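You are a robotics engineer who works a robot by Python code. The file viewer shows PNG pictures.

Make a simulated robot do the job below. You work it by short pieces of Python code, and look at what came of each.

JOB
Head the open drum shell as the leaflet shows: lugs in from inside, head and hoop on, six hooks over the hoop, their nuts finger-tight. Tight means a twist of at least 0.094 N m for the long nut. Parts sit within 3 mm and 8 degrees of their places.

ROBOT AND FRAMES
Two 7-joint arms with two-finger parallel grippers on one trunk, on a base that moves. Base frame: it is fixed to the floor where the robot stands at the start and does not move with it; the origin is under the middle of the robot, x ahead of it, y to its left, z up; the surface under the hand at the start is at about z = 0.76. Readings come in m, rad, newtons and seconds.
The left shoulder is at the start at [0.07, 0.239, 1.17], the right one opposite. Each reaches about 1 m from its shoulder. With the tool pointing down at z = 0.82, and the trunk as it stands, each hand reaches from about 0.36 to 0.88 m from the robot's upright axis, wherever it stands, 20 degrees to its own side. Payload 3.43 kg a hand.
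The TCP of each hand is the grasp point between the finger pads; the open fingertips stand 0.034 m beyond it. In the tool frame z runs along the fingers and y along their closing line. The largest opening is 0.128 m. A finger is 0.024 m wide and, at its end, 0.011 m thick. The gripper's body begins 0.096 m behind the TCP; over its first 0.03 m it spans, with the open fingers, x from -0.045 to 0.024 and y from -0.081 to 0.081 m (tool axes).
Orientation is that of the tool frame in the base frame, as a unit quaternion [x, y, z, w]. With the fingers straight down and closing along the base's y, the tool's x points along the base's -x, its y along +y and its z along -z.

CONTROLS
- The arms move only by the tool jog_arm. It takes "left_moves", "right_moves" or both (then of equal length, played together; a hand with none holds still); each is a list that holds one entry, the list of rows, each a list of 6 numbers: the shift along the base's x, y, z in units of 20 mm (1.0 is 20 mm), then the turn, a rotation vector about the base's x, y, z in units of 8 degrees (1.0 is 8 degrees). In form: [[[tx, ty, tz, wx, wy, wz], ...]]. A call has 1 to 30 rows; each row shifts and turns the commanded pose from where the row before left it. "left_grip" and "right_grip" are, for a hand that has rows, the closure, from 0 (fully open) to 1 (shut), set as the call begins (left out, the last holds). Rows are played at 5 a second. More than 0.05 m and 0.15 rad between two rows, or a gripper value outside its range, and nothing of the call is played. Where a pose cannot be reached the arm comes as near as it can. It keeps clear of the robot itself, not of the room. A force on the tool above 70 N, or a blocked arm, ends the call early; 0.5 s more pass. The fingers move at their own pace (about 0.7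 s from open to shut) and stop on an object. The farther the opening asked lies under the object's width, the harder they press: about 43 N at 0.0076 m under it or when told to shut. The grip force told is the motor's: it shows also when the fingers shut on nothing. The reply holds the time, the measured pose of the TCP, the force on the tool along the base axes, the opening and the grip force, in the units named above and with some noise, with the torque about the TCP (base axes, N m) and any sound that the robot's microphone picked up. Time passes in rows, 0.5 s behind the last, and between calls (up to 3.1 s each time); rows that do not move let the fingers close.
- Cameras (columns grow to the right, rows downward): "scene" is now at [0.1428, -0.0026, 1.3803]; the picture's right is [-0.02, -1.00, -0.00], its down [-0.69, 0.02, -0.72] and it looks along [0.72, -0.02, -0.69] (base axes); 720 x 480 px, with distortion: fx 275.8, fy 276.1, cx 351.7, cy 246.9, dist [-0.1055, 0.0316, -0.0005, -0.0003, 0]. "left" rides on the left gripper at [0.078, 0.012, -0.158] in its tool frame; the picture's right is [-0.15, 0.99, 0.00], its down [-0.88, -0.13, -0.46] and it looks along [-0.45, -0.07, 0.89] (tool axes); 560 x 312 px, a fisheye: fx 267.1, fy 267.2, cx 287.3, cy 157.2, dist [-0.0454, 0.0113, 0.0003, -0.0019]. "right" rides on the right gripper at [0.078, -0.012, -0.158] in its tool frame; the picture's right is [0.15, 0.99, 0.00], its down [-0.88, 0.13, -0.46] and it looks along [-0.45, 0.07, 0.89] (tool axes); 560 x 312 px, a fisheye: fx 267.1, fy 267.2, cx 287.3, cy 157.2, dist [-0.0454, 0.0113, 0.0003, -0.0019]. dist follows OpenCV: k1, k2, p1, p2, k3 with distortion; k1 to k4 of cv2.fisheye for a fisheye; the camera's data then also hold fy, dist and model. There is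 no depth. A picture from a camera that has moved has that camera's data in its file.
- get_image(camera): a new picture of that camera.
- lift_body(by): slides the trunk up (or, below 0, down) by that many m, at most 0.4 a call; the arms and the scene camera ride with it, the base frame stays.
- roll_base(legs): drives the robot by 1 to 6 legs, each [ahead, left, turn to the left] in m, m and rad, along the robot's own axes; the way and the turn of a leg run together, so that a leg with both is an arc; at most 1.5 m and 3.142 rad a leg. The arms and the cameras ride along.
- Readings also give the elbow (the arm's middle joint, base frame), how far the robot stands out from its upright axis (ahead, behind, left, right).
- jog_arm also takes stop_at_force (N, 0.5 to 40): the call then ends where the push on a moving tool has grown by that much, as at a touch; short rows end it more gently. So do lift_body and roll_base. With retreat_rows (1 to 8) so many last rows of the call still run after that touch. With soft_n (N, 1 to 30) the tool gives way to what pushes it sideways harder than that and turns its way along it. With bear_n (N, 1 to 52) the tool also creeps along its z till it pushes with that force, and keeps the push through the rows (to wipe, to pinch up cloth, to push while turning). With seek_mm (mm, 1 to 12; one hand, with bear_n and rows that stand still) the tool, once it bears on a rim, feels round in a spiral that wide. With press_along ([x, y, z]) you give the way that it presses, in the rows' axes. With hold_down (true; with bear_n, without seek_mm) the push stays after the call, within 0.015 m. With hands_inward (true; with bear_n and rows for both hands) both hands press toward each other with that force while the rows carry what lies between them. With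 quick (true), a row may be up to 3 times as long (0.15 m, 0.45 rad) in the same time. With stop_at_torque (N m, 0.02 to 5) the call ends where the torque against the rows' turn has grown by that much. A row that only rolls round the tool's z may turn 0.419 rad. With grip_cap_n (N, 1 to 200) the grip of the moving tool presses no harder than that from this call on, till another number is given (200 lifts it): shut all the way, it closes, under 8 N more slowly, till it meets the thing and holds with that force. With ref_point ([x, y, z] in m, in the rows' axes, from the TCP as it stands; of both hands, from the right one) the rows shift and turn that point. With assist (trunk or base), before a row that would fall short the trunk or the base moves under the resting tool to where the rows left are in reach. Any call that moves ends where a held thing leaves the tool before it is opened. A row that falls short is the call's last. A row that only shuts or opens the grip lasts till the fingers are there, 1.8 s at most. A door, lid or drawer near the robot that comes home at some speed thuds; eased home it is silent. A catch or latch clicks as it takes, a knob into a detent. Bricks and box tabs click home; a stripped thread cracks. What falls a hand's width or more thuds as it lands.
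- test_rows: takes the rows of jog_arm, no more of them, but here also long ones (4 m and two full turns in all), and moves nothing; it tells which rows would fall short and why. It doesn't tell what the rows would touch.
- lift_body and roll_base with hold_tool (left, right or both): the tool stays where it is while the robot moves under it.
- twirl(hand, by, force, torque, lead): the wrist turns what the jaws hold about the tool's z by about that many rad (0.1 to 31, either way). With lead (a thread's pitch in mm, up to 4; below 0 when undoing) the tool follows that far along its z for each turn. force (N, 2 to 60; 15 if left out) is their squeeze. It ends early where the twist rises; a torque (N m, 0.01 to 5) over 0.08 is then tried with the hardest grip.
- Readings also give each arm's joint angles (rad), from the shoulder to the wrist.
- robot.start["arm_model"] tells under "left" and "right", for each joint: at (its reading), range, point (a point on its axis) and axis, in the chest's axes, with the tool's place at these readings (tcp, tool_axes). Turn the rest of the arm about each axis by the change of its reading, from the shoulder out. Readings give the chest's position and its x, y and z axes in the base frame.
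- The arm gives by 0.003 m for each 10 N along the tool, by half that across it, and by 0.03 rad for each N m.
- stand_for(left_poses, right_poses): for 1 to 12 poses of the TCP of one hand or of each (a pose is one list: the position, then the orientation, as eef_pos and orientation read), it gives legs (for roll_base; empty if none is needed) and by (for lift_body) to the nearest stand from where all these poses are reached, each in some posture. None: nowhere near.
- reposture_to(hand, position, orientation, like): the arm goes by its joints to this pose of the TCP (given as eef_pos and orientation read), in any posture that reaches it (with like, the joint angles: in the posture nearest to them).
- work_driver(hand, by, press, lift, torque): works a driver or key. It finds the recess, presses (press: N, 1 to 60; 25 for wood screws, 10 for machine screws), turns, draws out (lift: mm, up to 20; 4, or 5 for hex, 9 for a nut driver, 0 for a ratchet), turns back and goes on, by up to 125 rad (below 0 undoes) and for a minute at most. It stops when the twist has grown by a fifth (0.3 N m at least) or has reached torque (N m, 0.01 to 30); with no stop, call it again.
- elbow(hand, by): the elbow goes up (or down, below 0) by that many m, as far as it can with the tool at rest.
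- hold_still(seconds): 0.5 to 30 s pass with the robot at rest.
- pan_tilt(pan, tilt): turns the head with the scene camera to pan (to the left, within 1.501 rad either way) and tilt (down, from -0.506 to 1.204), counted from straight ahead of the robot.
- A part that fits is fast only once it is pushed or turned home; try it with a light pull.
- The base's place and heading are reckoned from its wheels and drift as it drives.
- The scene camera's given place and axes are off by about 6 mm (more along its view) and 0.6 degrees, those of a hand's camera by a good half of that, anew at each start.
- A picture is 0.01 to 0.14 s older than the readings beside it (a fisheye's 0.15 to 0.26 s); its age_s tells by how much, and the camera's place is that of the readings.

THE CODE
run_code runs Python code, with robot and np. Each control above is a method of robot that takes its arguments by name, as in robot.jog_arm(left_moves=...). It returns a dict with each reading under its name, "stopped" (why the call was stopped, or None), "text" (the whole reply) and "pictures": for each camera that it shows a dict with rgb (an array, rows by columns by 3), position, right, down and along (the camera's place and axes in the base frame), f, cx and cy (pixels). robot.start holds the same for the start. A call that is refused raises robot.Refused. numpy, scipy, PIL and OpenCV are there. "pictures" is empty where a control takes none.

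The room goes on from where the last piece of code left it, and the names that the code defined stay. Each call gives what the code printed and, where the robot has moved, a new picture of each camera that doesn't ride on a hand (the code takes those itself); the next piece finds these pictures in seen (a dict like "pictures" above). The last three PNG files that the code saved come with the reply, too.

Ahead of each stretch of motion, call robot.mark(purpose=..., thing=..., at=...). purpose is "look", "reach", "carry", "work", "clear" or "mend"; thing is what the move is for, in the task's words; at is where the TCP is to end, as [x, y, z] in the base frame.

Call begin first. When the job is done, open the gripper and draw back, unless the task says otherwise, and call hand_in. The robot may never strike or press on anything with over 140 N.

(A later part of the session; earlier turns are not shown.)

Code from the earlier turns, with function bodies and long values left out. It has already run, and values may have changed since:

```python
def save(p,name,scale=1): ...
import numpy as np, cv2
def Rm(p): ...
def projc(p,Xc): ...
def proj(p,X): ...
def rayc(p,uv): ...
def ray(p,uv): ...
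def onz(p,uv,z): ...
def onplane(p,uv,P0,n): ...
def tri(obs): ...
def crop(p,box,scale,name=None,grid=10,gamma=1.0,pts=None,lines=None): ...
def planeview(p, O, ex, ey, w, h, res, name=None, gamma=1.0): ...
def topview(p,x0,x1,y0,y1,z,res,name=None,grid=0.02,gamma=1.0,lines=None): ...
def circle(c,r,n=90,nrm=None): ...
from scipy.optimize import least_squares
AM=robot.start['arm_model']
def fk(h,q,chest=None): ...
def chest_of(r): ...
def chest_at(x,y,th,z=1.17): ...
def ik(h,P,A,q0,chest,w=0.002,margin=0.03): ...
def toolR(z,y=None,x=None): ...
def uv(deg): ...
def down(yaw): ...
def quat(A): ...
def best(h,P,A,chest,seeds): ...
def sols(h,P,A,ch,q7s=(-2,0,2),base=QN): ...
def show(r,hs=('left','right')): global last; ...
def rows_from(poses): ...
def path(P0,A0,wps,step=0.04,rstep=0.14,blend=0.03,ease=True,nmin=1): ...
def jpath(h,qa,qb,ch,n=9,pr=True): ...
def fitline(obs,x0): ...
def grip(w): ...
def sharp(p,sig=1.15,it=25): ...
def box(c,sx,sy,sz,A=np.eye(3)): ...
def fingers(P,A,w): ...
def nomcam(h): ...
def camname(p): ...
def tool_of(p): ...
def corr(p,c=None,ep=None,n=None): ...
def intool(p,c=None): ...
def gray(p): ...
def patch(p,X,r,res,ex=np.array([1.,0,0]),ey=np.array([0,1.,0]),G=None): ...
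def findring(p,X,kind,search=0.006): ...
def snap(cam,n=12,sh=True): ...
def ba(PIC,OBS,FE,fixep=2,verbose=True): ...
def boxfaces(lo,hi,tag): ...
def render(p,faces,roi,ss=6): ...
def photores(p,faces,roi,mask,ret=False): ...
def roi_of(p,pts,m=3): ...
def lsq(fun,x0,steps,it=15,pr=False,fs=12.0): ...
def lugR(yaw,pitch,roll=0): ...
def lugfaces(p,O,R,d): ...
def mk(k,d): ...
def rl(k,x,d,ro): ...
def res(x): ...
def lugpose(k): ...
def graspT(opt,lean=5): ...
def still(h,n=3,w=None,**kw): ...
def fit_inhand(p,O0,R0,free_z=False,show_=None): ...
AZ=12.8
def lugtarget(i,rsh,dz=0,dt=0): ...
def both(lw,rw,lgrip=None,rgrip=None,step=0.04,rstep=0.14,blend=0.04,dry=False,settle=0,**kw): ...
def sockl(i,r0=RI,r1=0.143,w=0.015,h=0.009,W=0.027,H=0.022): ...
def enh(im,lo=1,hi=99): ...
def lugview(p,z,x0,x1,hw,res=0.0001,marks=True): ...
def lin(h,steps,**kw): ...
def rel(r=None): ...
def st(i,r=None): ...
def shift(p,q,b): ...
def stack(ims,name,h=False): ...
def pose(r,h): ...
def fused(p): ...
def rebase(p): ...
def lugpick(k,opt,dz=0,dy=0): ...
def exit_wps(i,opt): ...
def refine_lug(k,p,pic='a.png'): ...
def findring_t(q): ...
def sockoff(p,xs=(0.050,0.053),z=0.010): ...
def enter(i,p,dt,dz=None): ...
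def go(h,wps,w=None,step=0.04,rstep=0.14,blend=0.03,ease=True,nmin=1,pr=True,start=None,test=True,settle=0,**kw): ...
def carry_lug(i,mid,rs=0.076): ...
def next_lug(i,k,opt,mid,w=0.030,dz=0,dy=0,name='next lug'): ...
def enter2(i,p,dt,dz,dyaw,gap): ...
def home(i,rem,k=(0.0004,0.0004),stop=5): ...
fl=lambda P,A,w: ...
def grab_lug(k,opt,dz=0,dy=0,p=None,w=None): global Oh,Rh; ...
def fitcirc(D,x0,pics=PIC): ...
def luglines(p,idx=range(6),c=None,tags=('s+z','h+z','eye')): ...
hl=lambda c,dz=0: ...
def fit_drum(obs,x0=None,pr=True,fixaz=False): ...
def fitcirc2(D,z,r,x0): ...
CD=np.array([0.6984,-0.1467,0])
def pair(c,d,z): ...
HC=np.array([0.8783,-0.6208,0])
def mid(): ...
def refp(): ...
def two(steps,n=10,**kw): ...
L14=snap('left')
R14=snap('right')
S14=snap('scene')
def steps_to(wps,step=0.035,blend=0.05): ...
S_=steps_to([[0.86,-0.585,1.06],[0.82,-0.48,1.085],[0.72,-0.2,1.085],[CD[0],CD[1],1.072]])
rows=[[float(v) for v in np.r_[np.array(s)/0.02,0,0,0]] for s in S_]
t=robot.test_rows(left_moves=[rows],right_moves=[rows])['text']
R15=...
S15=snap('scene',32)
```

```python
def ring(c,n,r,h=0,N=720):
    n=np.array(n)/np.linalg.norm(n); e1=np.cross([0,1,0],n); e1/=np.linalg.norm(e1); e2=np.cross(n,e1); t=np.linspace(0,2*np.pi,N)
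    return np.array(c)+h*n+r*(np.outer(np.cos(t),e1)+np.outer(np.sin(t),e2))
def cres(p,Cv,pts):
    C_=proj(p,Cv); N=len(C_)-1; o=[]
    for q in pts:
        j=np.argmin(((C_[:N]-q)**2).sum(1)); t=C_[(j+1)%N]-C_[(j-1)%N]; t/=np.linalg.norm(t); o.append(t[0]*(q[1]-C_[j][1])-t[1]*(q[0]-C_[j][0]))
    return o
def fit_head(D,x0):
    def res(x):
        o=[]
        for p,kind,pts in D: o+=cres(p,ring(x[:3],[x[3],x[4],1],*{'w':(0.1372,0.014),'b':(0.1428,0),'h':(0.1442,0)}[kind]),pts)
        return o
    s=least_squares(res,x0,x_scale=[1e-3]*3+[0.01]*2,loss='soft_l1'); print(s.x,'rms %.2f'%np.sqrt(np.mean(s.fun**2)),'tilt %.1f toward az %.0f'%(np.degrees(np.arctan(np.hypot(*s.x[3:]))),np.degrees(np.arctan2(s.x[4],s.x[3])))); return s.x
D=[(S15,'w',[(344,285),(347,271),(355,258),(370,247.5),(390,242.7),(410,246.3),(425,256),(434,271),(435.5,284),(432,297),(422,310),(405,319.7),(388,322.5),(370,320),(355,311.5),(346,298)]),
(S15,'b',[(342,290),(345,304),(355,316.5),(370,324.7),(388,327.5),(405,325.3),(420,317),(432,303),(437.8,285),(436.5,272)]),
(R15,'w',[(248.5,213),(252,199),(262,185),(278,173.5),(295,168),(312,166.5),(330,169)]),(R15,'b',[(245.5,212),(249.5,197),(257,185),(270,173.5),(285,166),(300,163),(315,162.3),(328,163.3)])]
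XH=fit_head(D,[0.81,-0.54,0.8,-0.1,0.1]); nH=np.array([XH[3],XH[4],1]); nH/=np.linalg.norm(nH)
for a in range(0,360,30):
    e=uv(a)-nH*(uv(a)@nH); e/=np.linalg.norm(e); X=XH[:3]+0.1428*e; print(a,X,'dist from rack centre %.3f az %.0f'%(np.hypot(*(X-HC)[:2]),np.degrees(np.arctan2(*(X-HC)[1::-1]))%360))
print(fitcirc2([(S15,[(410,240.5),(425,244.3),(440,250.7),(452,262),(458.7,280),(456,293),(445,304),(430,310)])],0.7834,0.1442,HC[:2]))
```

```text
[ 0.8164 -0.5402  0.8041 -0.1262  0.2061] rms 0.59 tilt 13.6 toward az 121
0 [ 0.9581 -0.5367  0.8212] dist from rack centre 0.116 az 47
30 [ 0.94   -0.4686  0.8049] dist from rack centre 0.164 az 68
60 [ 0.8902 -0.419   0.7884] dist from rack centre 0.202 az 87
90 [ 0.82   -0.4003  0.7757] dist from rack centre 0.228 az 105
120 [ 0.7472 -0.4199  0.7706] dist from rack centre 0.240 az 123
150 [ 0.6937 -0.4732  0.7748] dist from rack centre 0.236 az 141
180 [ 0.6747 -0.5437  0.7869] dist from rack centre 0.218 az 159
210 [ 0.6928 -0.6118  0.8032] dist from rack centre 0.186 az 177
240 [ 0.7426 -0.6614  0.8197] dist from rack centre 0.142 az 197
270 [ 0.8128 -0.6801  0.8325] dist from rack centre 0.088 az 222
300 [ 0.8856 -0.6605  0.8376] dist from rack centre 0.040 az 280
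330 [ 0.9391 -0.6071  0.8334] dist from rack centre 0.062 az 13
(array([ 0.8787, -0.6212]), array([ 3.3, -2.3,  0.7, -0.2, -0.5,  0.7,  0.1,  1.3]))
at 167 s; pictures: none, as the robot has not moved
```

```python
def drum_dist(X,top=1.021):
    X=np.atleast_2d(X); d=X[:,:2]-CD[:2]; r=np.hypot(*d.T)
    dd=np.hypot(np.maximum(r-0.137,0),np.maximum(X[:,2]-top,0))
    for i in range(6):
        for a,z in((AZ+60*i,0.94),(AZ+30+60*i,0.885)):
            dd=np.minimum(dd,np.linalg.norm(X-(CD+0.158*uv(a)+[0,0,z]),axis=1)-0.015)
    return dd
def hand_pts(P,A,h):
    s=1 if h=='left' else -1
    B=[(x,y,z) for x in(-0.045,-0.01,0.024) for y in np.linspace(-0.081,0.081,9) for z in(-0.096,-0.126,-0.16)]+[(0.078+x,s*0.012+y,-0.168+z) for x in(-0.02,0.025) for y in(-0.02,0.02) for z in(-0.02,0.015)]
    return P+np.array(B)@A.T
def clear(h,q,ch,top=1.021):
    P,A,pts,_=fk(h,q,ch); t=np.linspace(0,1,15)[:,None]
    return dict(upper=drum_dist(pts[1]+t*(pts[3]-pts[1]),top).min()-0.06,fore=drum_dist(pts[3]+t*(pts[5]-pts[3]),top).min()-0.048,wr=drum_dist(pts[5]+t*0.08*A[:,2],top).min()-0.05,hand=drum_dist(hand_pts(P,A,h),top).min())
def tpair(c,n,az,d,depth=0.009):
    e=uv(az)-n*(uv(az)@n); e/=np.linalg.norm(e); A=toolR(-n,x=e)
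    return (c+d*e+n*(0.034-depth),A),(c-d*e+n*(0.034-depth),A)
ql=np.array([1.36,-0.017,-1.555,0.892,1.389,-1.456,-0.7]); qr=np.array([1.307,0.747,-1.463,1.271,-1.74,1.445,-0.998])
for dzc in(0,0.1):
    c0,C0=chest_of(last); ch=(c0+[0,0,dzc],C0)
    for az in(50,60,70,80,93,150,160,170):
        l,r_=tpair(XH[:3],nH,az,0.162)
        q1,e1=ik('left',*l,ql+[0,0,0,0,0,0,np.radians(az-93)],ch); q2,e2=ik('right',*r_,qr-[0,0,0,0,0,0,np.radians(az-93)],ch)
        print(dzc,az,'err %.3f %.3f'%(e1,e2),np.round(q1,2),np.round(q2,2),'elb',np.round(fk('left',q1,ch)[2][3],2),{k:round(v,3) for k,v in clear('left',q1,ch).items()})
```

```text
0 50 err 0.000 0.000 [ 1.26  0.06 -1.47  0.75  1.4  -1.18 -1.7 ] [ 1.23  0.7  -1.62  1.97 -2.07  1.61  0.55] elb [ 0.6  -0.2   1.11] {'upper': np.float64(0.032), 'fore': np.float64(0.011), 'wr': np.float64(0.089), 'hand': np.float64(0.056)}
0 60 err 0.000 0.000 [ 1.24  0.15 -1.5   0.93  1.38 -1.17 -1.44] [ 1.25  0.72 -1.61  1.92 -2.05  1.59  0.3 ] elb [ 0.59 -0.16  1.11] {'upper': np.float64(0.026), 'fore': np.float64(-0.002), 'wr': np.float64(0.063), 'hand': np.float64(0.031)}
0 70 err 0.000 0.000 [ 1.23  0.23 -1.52  1.08  1.35 -1.17 -1.18] [ 1.27  0.73 -1.6   1.85 -2.03  1.57  0.06] elb [ 0.58 -0.13  1.1 ] {'upper': np.float64(0.021), 'fore': np.float64(-0.012), 'wr': np.float64(0.04), 'hand': np.float64(0.031)}
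0 80 err 0.000 0.000 [ 1.21  0.3  -1.53  1.22  1.31 -1.16 -0.93] [ 1.29  0.72 -1.59  1.77 -2.01  1.55 -0.19] elb [ 0.57 -0.11  1.1 ] {'upper': np.float64(0.016), 'fore': np.float64(-0.021), 'wr': np.float64(0.023), 'hand': np.float64(0.019)}
0 93 err 0.000 0.000 [ 1.2   0.36 -1.55  1.38  1.26 -1.16 -0.59] [ 1.31  0.68 -1.58  1.64 -1.99  1.53 -0.51] elb [ 0.56 -0.08  1.09] {'upper': np.float64(0.013), 'fore': np.float64(-0.03), 'wr': np.float64(0.013), 'hand': np.float64(0.0)}
0 150 err 0.000 0.000 [ 1.16  0.34 -1.64  1.8   1.05 -1.24  0.91] [ 1.35  0.29 -1.56  0.92 -1.94  1.45 -1.85] elb [ 0.56 -0.09  1.07] {'upper': np.float64(-0.005), 'fore': np.float64(-0.019), 'wr': np.float64(0.064), 'hand': np.float64(0.039)}
0 160 err 0.000 0.000 [ 1.16  0.29 -1.65  1.81  1.04 -1.26  1.14] [ 1.35  0.2  -1.56  0.77 -1.93  1.43 -2.08] elb [ 0.57 -0.11  1.07] {'upper': np.float64(-0.008), 'fore': np.float64(-0.014), 'wr': np.float64(0.09), 'hand': np.float64(0.058)}
0 170 err 0.000 0.000 [ 1.17  0.23 -1.66  1.8   1.03 -1.28  1.36] [ 1.35  0.1  -1.56  0.62 -1.93  1.41 -2.3 ] elb [ 0.57 -0.13  1.07] {'upper': np.float64(-0.008), 'fore': np.float64(-0.008), 'wr': np.float64(0.118), 'hand': np.float64(0.088)}
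0.1 50 err 0.001 0.000 [ 1.15 -0.18 -1.43  0.17  1.46 -1.03 -2.08] [ 1.09  0.65 -1.68  1.82 -2.22  1.47  0.52] elb [ 0.58 -0.31  1.18] {'upper': np.float64(0.108), 'fore': np.float64(0.057), 'wr': np.float64(0.089), 'hand': np.float64(0.055)}
0.1 60 err 0.000 0.000 [ 1.12  0.03 -1.5   0.62  1.38 -1.04 -1.63] [ 1.11  0.67 -1.66  1.77 -2.19  1.44  0.28] elb [ 0.58 -0.22  1.16] {'upper': np.float64(0.077), 'fore': np.float64(0.022), 'wr': np.float64(0.063), 'hand': np.float64(0.031)}
0.1 70 err 0.000 0.000 [ 1.1   0.13 -1.53  0.83  1.34 -1.03 -1.34] [ 1.13  0.67 -1.65  1.7  -2.16  1.42  0.04] elb [ 0.57 -0.17  1.15] {'upper': np.float64(0.071), 'fore': np.float64(0.004), 'wr': np.float64(0.04), 'hand': np.float64(0.031)}
0.1 80 err 0.000 0.000 [ 1.09  0.21 -1.56  1.    1.29 -1.02 -1.05] [ 1.15  0.66 -1.64  1.62 -2.13  1.4  -0.21] elb [ 0.56 -0.14  1.15] {'upper': np.float64(0.066), 'fore': np.float64(-0.008), 'wr': np.float64(0.023), 'hand': np.float64(0.019)}
0.1 93 err 0.000 0.000 [ 1.07  0.29 -1.59  1.18  1.22 -1.02 -0.69] [ 1.17  0.62 -1.63  1.5  -2.09  1.38 -0.53] elb [ 0.55 -0.11  1.14] {'upper': np.float64(0.062), 'fore': np.float64(-0.019), 'wr': np.float64(0.013), 'hand': np.float64(0.0)}
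0.1 150 err 0.000 0.000 [ 1.03  0.3  -1.71  1.61  0.95 -1.1   0.84] [ 1.22  0.19 -1.58  0.68 -1.98  1.28 -1.94] elb [ 0.54 -0.11  1.12] {'upper': np.float64(0.047), 'fore': np.float64(0.007), 'wr': np.float64(0.064), 'hand': np.float64(0.039)}
0.1 160 err 0.000 0.000 [ 1.03  0.26 -1.72  1.62  0.93 -1.12  1.07] [ 1.22  0.05 -1.57  0.43 -1.95  1.25 -2.22] elb [ 0.54 -0.13  1.12] {'upper': np.float64(0.043), 'fore': np.float64(0.018), 'wr': np.float64(0.09), 'hand': np.float64(0.058)}
0.1 170 err 0.000 0.009 [ 1.04  0.2  -1.73  1.62  0.92 -1.14  1.29] [ 1.23 -0.01 -1.64  0.37 -1.89  1.22 -2.4 ] elb [ 0.55 -0.15  1.12] {'upper': np.float64(0.041), 'fore': np.float64(0.027), 'wr': np.float64(0.118), 'hand': np.float64(0.088)}
at 167 s; pictures: none, as the robot has not moved
```

```python
def tpair(c,n,az,d,depth=(0.009,0.012),lam=(0,0)):
    e=uv(az)-n*(uv(az)@n); e/=np.linalg.norm(e); out=[]
    for s,dp,la in zip((1,-1),depth,lam):
        la=np.radians(la); z=-n*np.cos(la)-s*e*np.sin(la); A=toolR(z,x=e); out.append((c+s*d*e-z*(0.034-dp),A))
    return out
for dzc in(0.04,0.07,0.1):
    c0,C0=chest_of(last); ch=(c0+[0,0,dzc],C0)
    for az in(55,62,70):
        for la in(0,-6,-10):
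            l,r_=tpair(XH[:3],nH,az,0.162,lam=(la,6))
            q1,e1=ik('left',*l,ql+[0,0,0,0,0,0,np.radians(az-93)],ch); q2,e2=ik('right',*r_,qr-[0,0,0,0,0,0,np.radians(az-93)],ch)
            print(dzc,az,la,'err %.3f %.3f'%(e1,e2),np.round(q1,2),'elb',np.round(fk('left',q1,ch)[2][3],2),{k:float(round(v,3)) for k,v in clear('left',q1,ch).items()})
```

```text
0.04 55 0 err 0.000 0.000 [ 1.2   0.07 -1.49  0.74  1.38 -1.12 -1.63] elb [ 0.59 -0.2   1.13] {'upper': 0.049, 'fore': 0.014, 'wr': 0.076, 'hand': 0.042}
0.04 55 -6 err 0.000 0.000 [ 1.21  0.08 -1.56  0.84  1.28 -1.11 -1.48] elb [ 0.59 -0.2   1.13] {'upper': 0.053, 'fore': 0.019, 'wr': 0.083, 'hand': 0.051}
0.04 55 -10 err 0.000 0.000 [ 1.22  0.07 -1.6   0.88  1.21 -1.11 -1.38] elb [ 0.59 -0.2   1.14] {'upper': 0.056, 'fore': 0.022, 'wr': 0.089, 'hand': 0.059}
0.04 62 0 err 0.000 0.000 [ 1.19  0.13 -1.51  0.87  1.36 -1.12 -1.44] elb [ 0.59 -0.17  1.13] {'upper': 0.045, 'fore': 0.004, 'wr': 0.058, 'hand': 0.029}
0.04 62 -6 err 0.000 0.000 [ 1.21  0.13 -1.57  0.93  1.26 -1.12 -1.31] elb [ 0.59 -0.18  1.13] {'upper': 0.05, 'fore': 0.011, 'wr': 0.068, 'hand': 0.045}
0.04 62 -10 err 0.000 0.000 [ 1.22  0.12 -1.62  0.97  1.2  -1.13 -1.22] elb [ 0.59 -0.18  1.14] {'upper': 0.054, 'fore': 0.015, 'wr': 0.076, 'hand': 0.056}
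0.04 70 0 err 0.000 0.000 [ 1.18  0.2  -1.53  1.    1.34 -1.11 -1.23] elb [ 0.58 -0.15  1.12] {'upper': 0.041, 'fore': -0.006, 'wr': 0.04, 'hand': 0.031}
0.04 70 -6 err 0.000 0.000 [ 1.2   0.18 -1.59  1.04  1.25 -1.13 -1.11] elb [ 0.58 -0.15  1.13] {'upper': 0.048, 'fore': 0.003, 'wr': 0.054, 'hand': 0.048}
0.04 70 -10 err 0.000 0.000 [ 1.22  0.16 -1.63  1.05  1.2  -1.15 -1.04] elb [ 0.59 -0.16  1.13] {'upper': 0.053, 'fore': 0.009, 'wr': 0.063, 'hand': 0.049}
0.07 55 0 err 0.000 0.000 [ 1.16  0.02 -1.49  0.63  1.39 -1.08 -1.7 ] elb [ 0.59 -0.22  1.15] {'upper': 0.065, 'fore': 0.023, 'wr': 0.076, 'hand': 0.042}
0.07 55 -6 err 0.000 0.000 [ 1.18  0.04 -1.56  0.75  1.28 -1.06 -1.53] elb [ 0.59 -0.21  1.15] {'upper': 0.067, 'fore': 0.027, 'wr': 0.083, 'hand': 0.051}
0.07 55 -10 err 0.000 0.000 [ 1.18  0.04 -1.61  0.8   1.21 -1.06 -1.42] elb [ 0.59 -0.21  1.15] {'upper': 0.07, 'fore': 0.03, 'wr': 0.089, 'hand': 0.059}
0.07 62 0 err 0.000 0.000 [ 1.15  0.1  -1.51  0.78  1.36 -1.08 -1.5 ] elb [ 0.58 -0.19  1.14] {'upper': 0.06, 'fore': 0.01, 'wr': 0.058, 'hand': 0.029}
0.07 62 -6 err 0.000 0.000 [ 1.17  0.1  -1.58  0.85  1.26 -1.08 -1.35] elb [ 0.59 -0.19  1.15] {'upper': 0.065, 'fore': 0.018, 'wr': 0.068, 'hand': 0.045}
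0.07 62 -10 err 0.000 0.000 [ 1.18  0.09 -1.62  0.89  1.19 -1.09 -1.26] elb [ 0.59 -0.19  1.15] {'upper': 0.068, 'fore': 0.022, 'wr': 0.076, 'hand': 0.056}
0.07 70 0 err 0.000 0.000 [ 1.14  0.17 -1.53  0.92  1.33 -1.07 -1.28] elb [ 0.58 -0.16  1.14] {'upper': 0.055, 'fore': -0.001, 'wr': 0.04, 'hand': 0.031}
0.07 70 -6 err 0.000 0.000 [ 1.16  0.15 -1.6   0.96  1.24 -1.09 -1.15] elb [ 0.58 -0.17  1.14] {'upper': 0.062, 'fore': 0.008, 'wr': 0.054, 'hand': 0.048}
0.07 70 -10 err 0.000 0.000 [ 1.18  0.13 -1.64  0.98  1.18 -1.11 -1.07] elb [ 0.58 -0.17  1.15] {'upper': 0.066, 'fore': 0.015, 'wr': 0.063, 'hand': 0.049}
0.1 55 0 err 0.000 0.000 [ 1.13 -0.04 -1.48  0.48  1.41 -1.04 -1.81] elb [ 0.58 -0.25  1.16] {'upper': 0.084, 'fore': 0.034, 'wr': 0.076, 'hand': 0.042}
0.1 55 -6 err 0.000 0.000 [ 1.14 -0.01 -1.56  0.63  1.29 -1.02 -1.6 ] elb [ 0.58 -0.23  1.16] {'upper': 0.083, 'fore': 0.036, 'wr': 0.083, 'hand': 0.051}
0.1 55 -10 err 0.000 0.000 [ 1.14 -0.   -1.61  0.69  1.21 -1.01 -1.48] elb [ 0.58 -0.23  1.16] {'upper': 0.084, 'fore': 0.039, 'wr': 0.089, 'hand': 0.059}
0.1 62 0 err 0.000 0.000 [ 1.12  0.05 -1.51  0.67  1.37 -1.04 -1.57] elb [ 0.58 -0.21  1.16] {'upper': 0.076, 'fore': 0.018, 'wr': 0.058, 'hand': 0.029}
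0.1 62 -6 err 0.000 0.000 [ 1.13  0.06 -1.58  0.75  1.26 -1.03 -1.4 ] elb [ 0.58 -0.21  1.16] {'upper': 0.079, 'fore': 0.025, 'wr': 0.068, 'hand': 0.045}
0.1 62 -10 err 0.000 0.000 [ 1.14  0.05 -1.63  0.79  1.19 -1.04 -1.3 ] elb [ 0.58 -0.21  1.16] {'upper': 0.082, 'fore': 0.03, 'wr': 0.076, 'hand': 0.056}
0.1 70 0 err 0.000 0.000 [ 1.1   0.13 -1.53  0.83  1.34 -1.03 -1.34] elb [ 0.57 -0.17  1.15] {'upper': 0.071, 'fore': 0.004, 'wr': 0.04, 'hand': 0.031}
0.1 70 -6 err 0.000 0.000 [ 1.13  0.12 -1.6   0.88  1.24 -1.04 -1.19] elb [ 0.58 -0.18  1.16] {'upper': 0.077, 'fore': 0.015, 'wr': 0.054, 'hand': 0.048}
0.1 70 -10 err 0.000 0.000 [ 1.14  0.1  -1.64  0.89  1.18 -1.06 -1.11] elb [ 0.58 -0.19  1.16] {'upper': 0.08, 'fore': 0.021, 'wr': 0.063, 'hand': 0.049}
at 167 s; pictures: none, as the robot has not moved
```

```python
import inspect
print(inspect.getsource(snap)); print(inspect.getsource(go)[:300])
S16=snap('scene',16); L16=snap('left',16); R16=snap('right',16)
crop(S16,(0,0,720,480),1.8,'a.png',grid=0,lines=[ring(XH[:3],nH,0.143)])
stack([crop(L16,(0,0,560,312),1.8,grid=0),crop(R16,(0,0,560,312),1.8,grid=0)],'b.png')
print(XH,nH)
```

```text
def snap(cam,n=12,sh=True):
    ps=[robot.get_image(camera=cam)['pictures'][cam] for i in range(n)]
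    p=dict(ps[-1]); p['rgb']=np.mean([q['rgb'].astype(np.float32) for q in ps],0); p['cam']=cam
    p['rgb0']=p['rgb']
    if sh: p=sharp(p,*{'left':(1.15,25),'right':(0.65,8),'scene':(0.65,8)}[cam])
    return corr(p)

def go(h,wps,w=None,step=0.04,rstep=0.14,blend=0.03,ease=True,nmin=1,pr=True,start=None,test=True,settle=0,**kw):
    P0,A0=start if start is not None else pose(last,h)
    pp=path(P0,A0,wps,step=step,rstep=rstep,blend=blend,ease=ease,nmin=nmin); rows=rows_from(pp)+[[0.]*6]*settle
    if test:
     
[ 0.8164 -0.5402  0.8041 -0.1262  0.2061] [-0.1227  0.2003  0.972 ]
at 167 s; pictures: a.png, b.png
```

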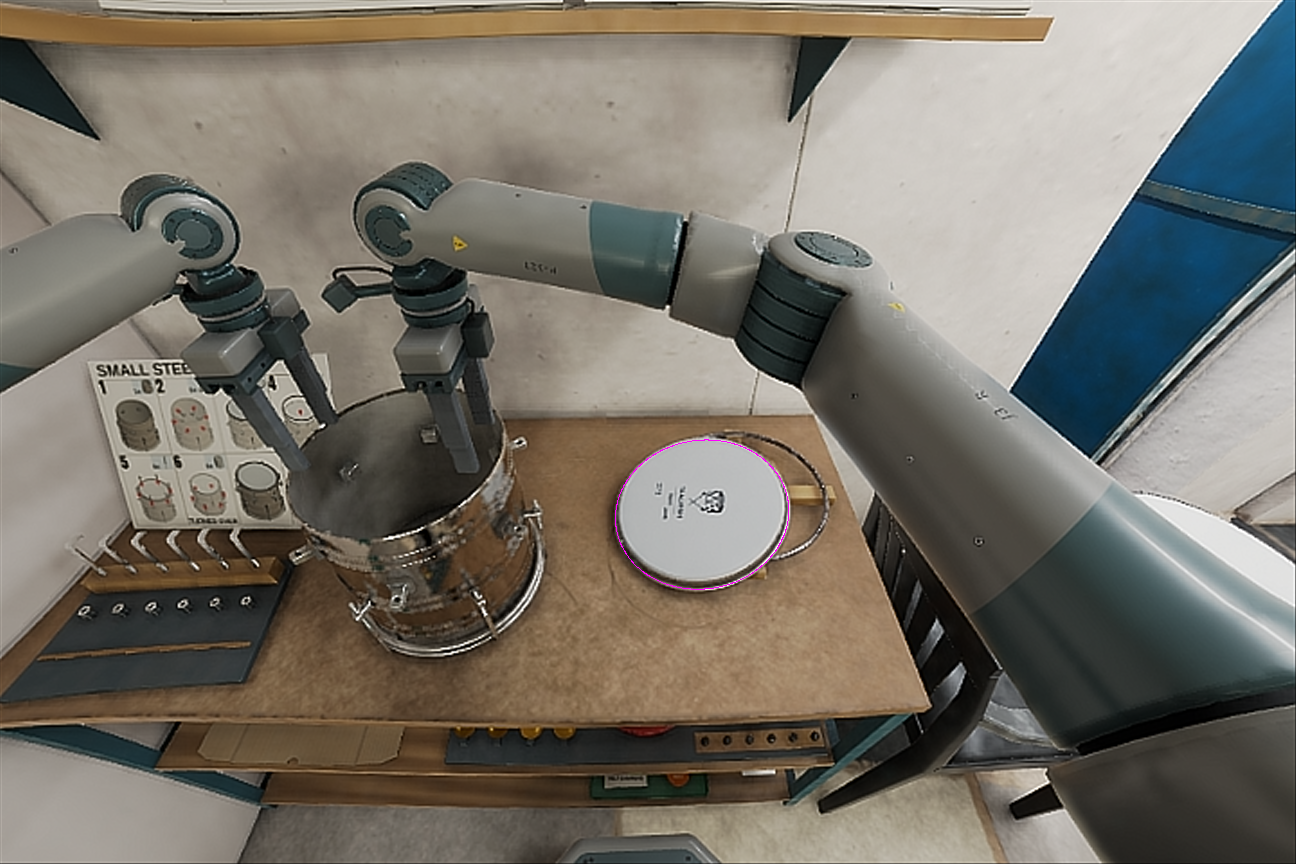

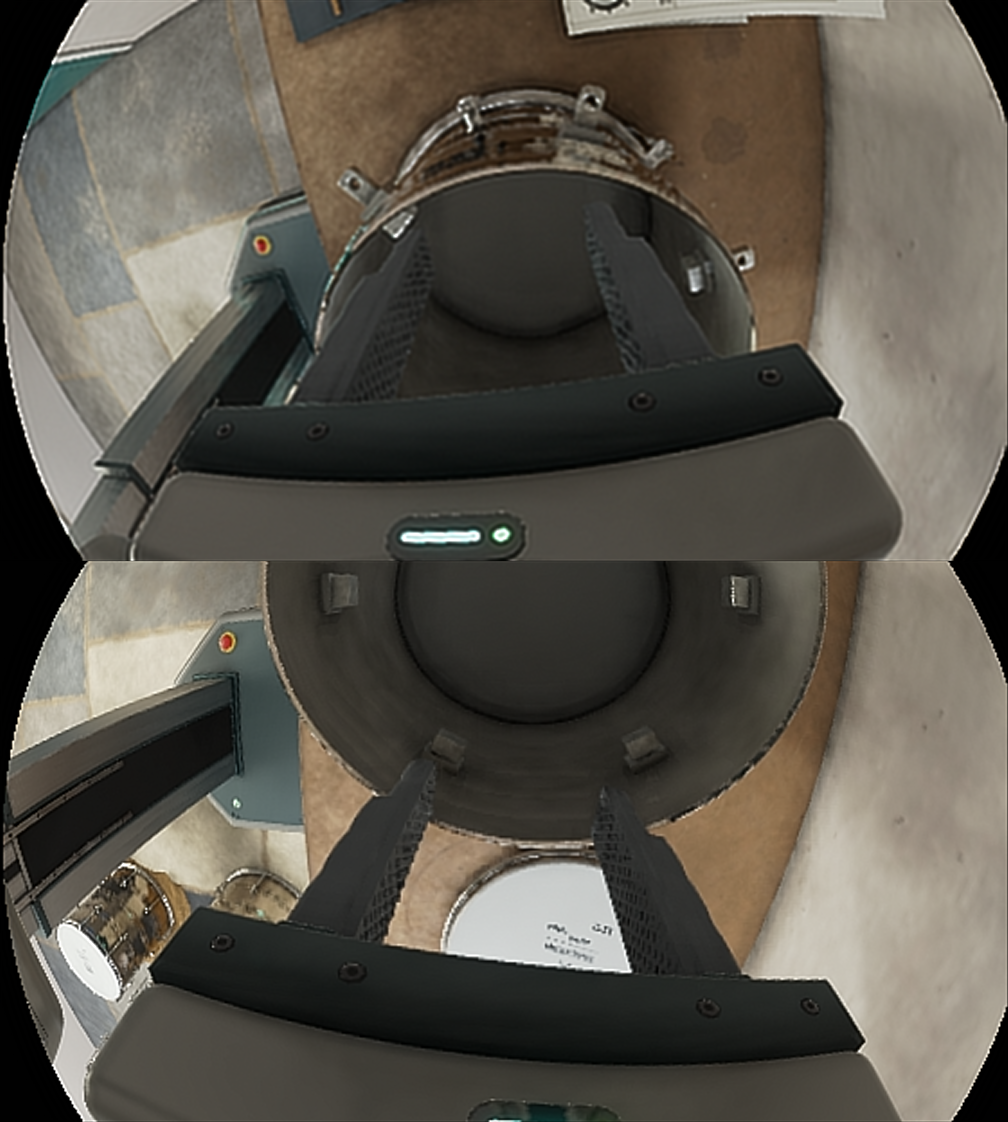

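```python
c0,C0=chest_of(last); qL=np.array(last['left_joint angles']); qR=np.array(last['right_joint angles'])
def simpath(h,wps,q,ch,start,top=1.021,**kw):
    pp=path(*start,wps,**kw); out=[]
    for P,A in pp:
        q,e=ik(h,P,A,q,ch); cl=clear(h,q,ch,top); _,_,pts,_=fk(h,q,ch)
        out.append((q.copy(),e,cl,pts[3],pts[5]))
    return out
for dzc in (0.06,0.09):
  for az,lam in ((60,(-6,6)),(60,(0,3)),(68,(-6,6)),(52,(-3,4))):
    ch=(c0+[0,0,dzc],C0)
    (Pl,Al),(Pr,Ar)=tpair(XH[:3],nH,az,0.162,lam=lam)
    sl=pose(last,'left'); sr=pose(last,'right')
    ol=simpath('left',[([0.82,-0.34,1.10],Al),(Pl+0.09*nH,None),(Pl,None)],qL,ch,(sl[0]+[0,0,dzc],sl[1]))
    orr=simpath('right',[([0.72,-0.60,1.05],Ar),(Pr+0.07*nH,None),(Pr,None)],qR,ch,(sr[0]+[0,0,dzc],sr[1]))
    print(dzc,az,lam,'L',np.round(ol[-1][0],2),'e %.4f'%max(o[1] for o in ol),{k:round(min(o[2][k] for o in ol),3) for k in ol[0][2]},np.round(ol[-1][3],3),'R',np.round(orr[-1][0],2),'e %.4f'%max(o[1] for o in orr))
print(AM['left']['range'])
crop(S16,(230,390,480,460),5,'a.png',grid=0,gamma=0.7)
```

```text
0.06 60 (-6, 6) L [ 1.14  0.09 -1.44  0.85  1.16 -1.15 -1.41] e 0.0000 {'upper': np.float64(0.045), 'fore': np.float64(0.011), 'wr': np.float64(0.072), 'hand': np.float64(0.041)} [ 0.581 -0.193  1.126] R [ 1.17  0.75 -1.68  1.89 -2.18  1.38  0.3 ] e 0.0000
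0.06 60 (0, 3) L [ 1.13  0.09 -1.39  0.78  1.27 -1.14 -1.55] e 0.0001 {'upper': np.float64(0.044), 'fore': np.float64(0.007), 'wr': np.float64(0.063), 'hand': np.float64(0.031)} [ 0.581 -0.193  1.125] R [ 1.19  0.72 -1.7   1.86 -2.15  1.42  0.31] e 0.0000
0.06 68 (-6, 6) L [ 1.12  0.15 -1.45  0.96  1.14 -1.17 -1.21] e 0.0000 {'upper': np.float64(0.039), 'fore': np.float64(0.002), 'wr': np.float64(0.057), 'hand': np.float64(0.038)} [ 0.575 -0.169  1.12 ] R [ 1.19  0.76 -1.66  1.83 -2.13  1.36  0.09] e 0.0000
0.06 52 (-3, 4) L [ 1.15  0.02 -1.4   0.67  1.24 -1.13 -1.69] e 0.0001 {'upper': np.float64(0.052), 'fore': np.float64(0.023), 'wr': np.float64(0.087), 'hand': np.float64(0.052)} [ 0.587 -0.224  1.133] R [ 1.17  0.72 -1.7   1.92 -2.19  1.43  0.51] e 0.0000
0.09 60 (-6, 6) L [ 1.1   0.05 -1.44  0.76  1.15 -1.09 -1.46] e 0.0001 {'upper': np.float64(0.062), 'fore': np.float64(0.02), 'wr': np.float64(0.072), 'hand': np.float64(0.041)} [ 0.577 -0.209  1.143] R [ 1.14  0.73 -1.7   1.84 -2.21  1.33  0.3 ] e 0.0000
0.09 60 (0, 3) L [ 1.1   0.04 -1.39  0.67  1.27 -1.09 -1.62] e 0.0001 {'upper': np.float64(0.062), 'fore': np.float64(0.016), 'wr': np.float64(0.063), 'hand': np.float64(0.031)} [ 0.577 -0.212  1.143] R [ 1.16  0.7  -1.72  1.81 -2.18  1.37  0.31] e 0.0000
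0.09 68 (-6, 6) L [ 1.09  0.11 -1.46  0.88  1.13 -1.12 -1.26] e 0.0000 {'upper': np.float64(0.056), 'fore': np.float64(0.009), 'wr': np.float64(0.057), 'hand': np.float64(0.037)} [ 0.571 -0.183  1.137] R [ 1.16  0.74 -1.69  1.78 -2.17  1.31  0.09] e 0.0000
0.09 52 (-3, 4) L [ 1.12 -0.04 -1.4   0.54  1.25 -1.07 -1.77] e 0.0001 {'upper': np.float64(0.073), 'fore': np.float64(0.035), 'wr': np.float64(0.087), 'hand': np.float64(0.052)} [ 0.582 -0.247  1.153] R [ 1.14  0.7  -1.73  1.86 -2.23  1.38  0.51] e 0.0000
[[-1.15192, 2.96706], [-0.40143, 2.56563], [-2.56563, 2.56563], [0.03491, 2.51327], [-2.86234, 2.86234], [-2.00713, 2.00713], [-3.00197, 3.00197]]
at 167 s; pictures: a.png
```

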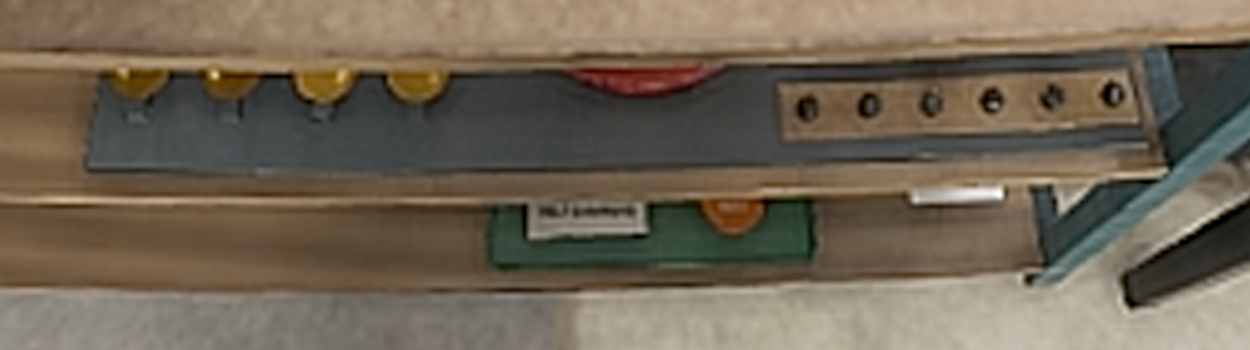

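```python
AZP=54; LAM=(-4,4)
(Pl,Al),(Pr,Ar)=tpair(XH[:3],nH,AZP,0.165,lam=LAM)
robot.mark(purpose='mend',thing='head',at=[float(v) for v in Pl])
r=robot.lift_body(by=0.09); show(r)
r=both([([0.83,-0.33,1.09],Al),(Pl+0.085*nH,None)],[([0.72,-0.58,1.06],Ar),(Pr+0.085*nH,None)],step=0.035,blend=0.06,settle=3)
print(last['chest position'],clear('left',last['left_joint angles'],chest_of(last)))
S17=snap('scene',16); L17=rebase(snap('left',16)); R17=rebase(snap('right',16))
hl2=lambda X:[ring(X[:3],[X[3],X[4],1],0.1428),ring(X[:3],[X[3],X[4],1],0.1372,0.014)]
crop(S17,(100,100,560,400),2.8,'a.png',grid=0)
stack([crop(L17,(0,0,560,312),2,grid=0,lines=hl2(XH)),crop(R17,(0,0,560,312),2,grid=0,lines=hl2(XH))],'b.png')
```

```text
t=168.4 stop=None
 left P=[ 0.6905 -0.044   1.1633] z=[ 0.004 -0.004 -1.   ] x=[-0.052  0.999 -0.004] F=[-0.2, -0.2, -0.5] T=[0.01, -0.01, -0.02] w=0.0695 gf=0.0 q=[1.464, 1.018, -1.236, 1.791, 1.567, -1.813, -0.855] elb=[0.409, 0.1318, 1.3169]
 right P=[ 0.7032 -0.2491  1.1635] z=[ 0.  0. -1.] x=[-0.054  0.999  0.   ] F=[-1.0, 0.5, 0.6] T=[-0.02, 0.0, 0.0] w=0.0698 gf=0.0 q=[1.595, -0.143, -1.414, 1.274, -1.595, 1.721, -0.105] elb=[0.6479, -0.5819, 1.3518]
t=172.7 stop=None
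 left P=[ 0.9015 -0.3892  0.8978] z=[ 0.161 -0.141 -0.977] x=[ 0.59   0.807 -0.019] F=[0.4, 0.1, -0.4] T=[-0.01, 0.0, -0.01] w=0.0695 gf=0.0 q=[1.197, 0.169, -1.41, 0.988, 1.21, -1.227, -1.487] elb=[0.5892, -0.1589, 1.1846]
 right P=[ 0.7024 -0.6516  0.9226] z=[ 0.167 -0.14  -0.976] x=[ 0.59   0.807 -0.015] F=[-0.5, 0.0, 0.5] T=[-0.01, -0.02, 0.01] w=0.0698 gf=0.2 q=[1.243, 0.724, -1.665, 2.03, -2.122, 1.529, 0.527] elb=[0.589, -0.9432, 1.222]
[0.1534, -0.4866, 1.3344] {'upper': np.float64(0.10235986498066413), 'fore': np.float64(0.08110235405094791), 'wr': np.float64(0.09686325266246175), 'hand': np.float64(0.049443038279940066)}
at 173 s; pictures: scene, a.png, b.png
```

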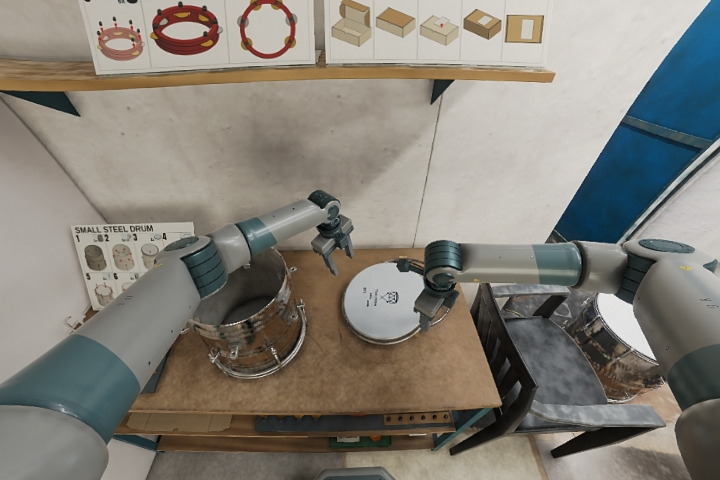

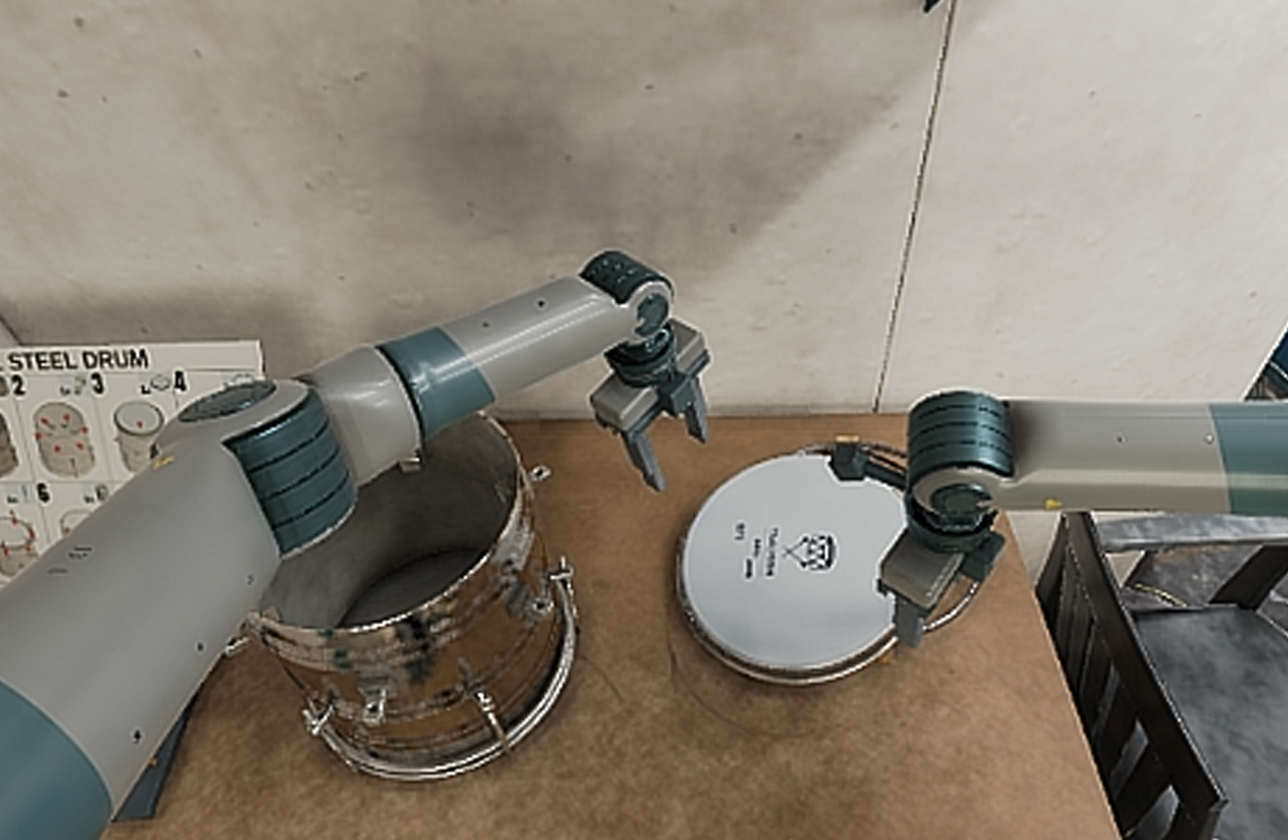

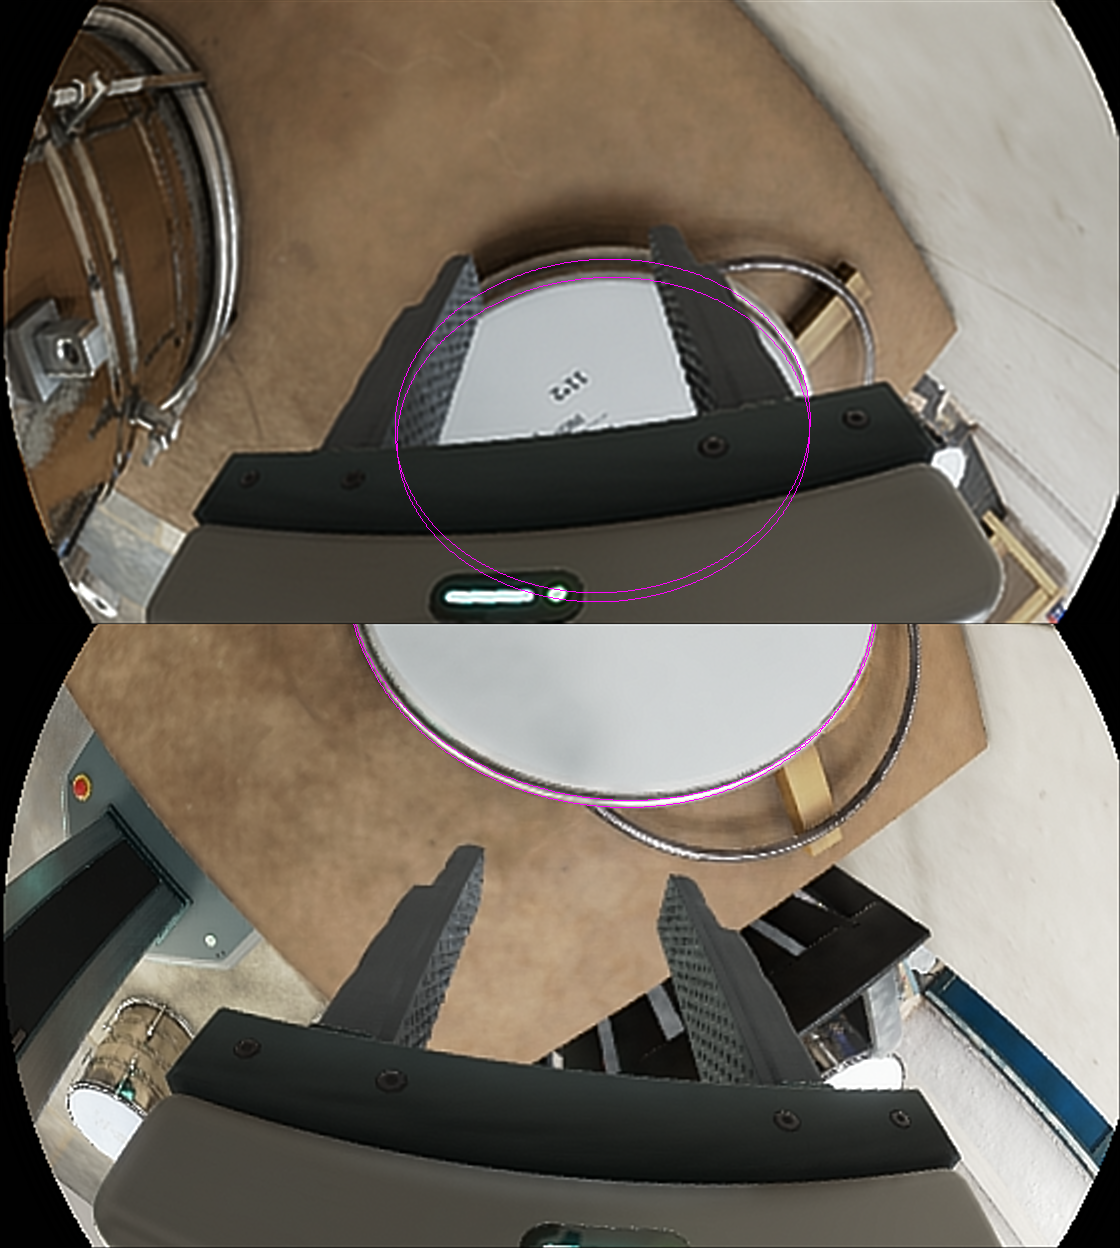

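```python
stack([crop(L17,(210,105,440,205),5.5,grid=10,gamma=0.8),crop(R17,(170,0,470,125),4.2,grid=10,gamma=0.9)],'b.png')
crop(S17,(330,250,450,355),9,'a.png',grid=10,lines=hl2(XH))
crop(L17,(0,20,130,240),5,'c.png',grid=10,gamma=0.8)
```

```text
at 173 s; pictures: b.png, a.png, c.png
```

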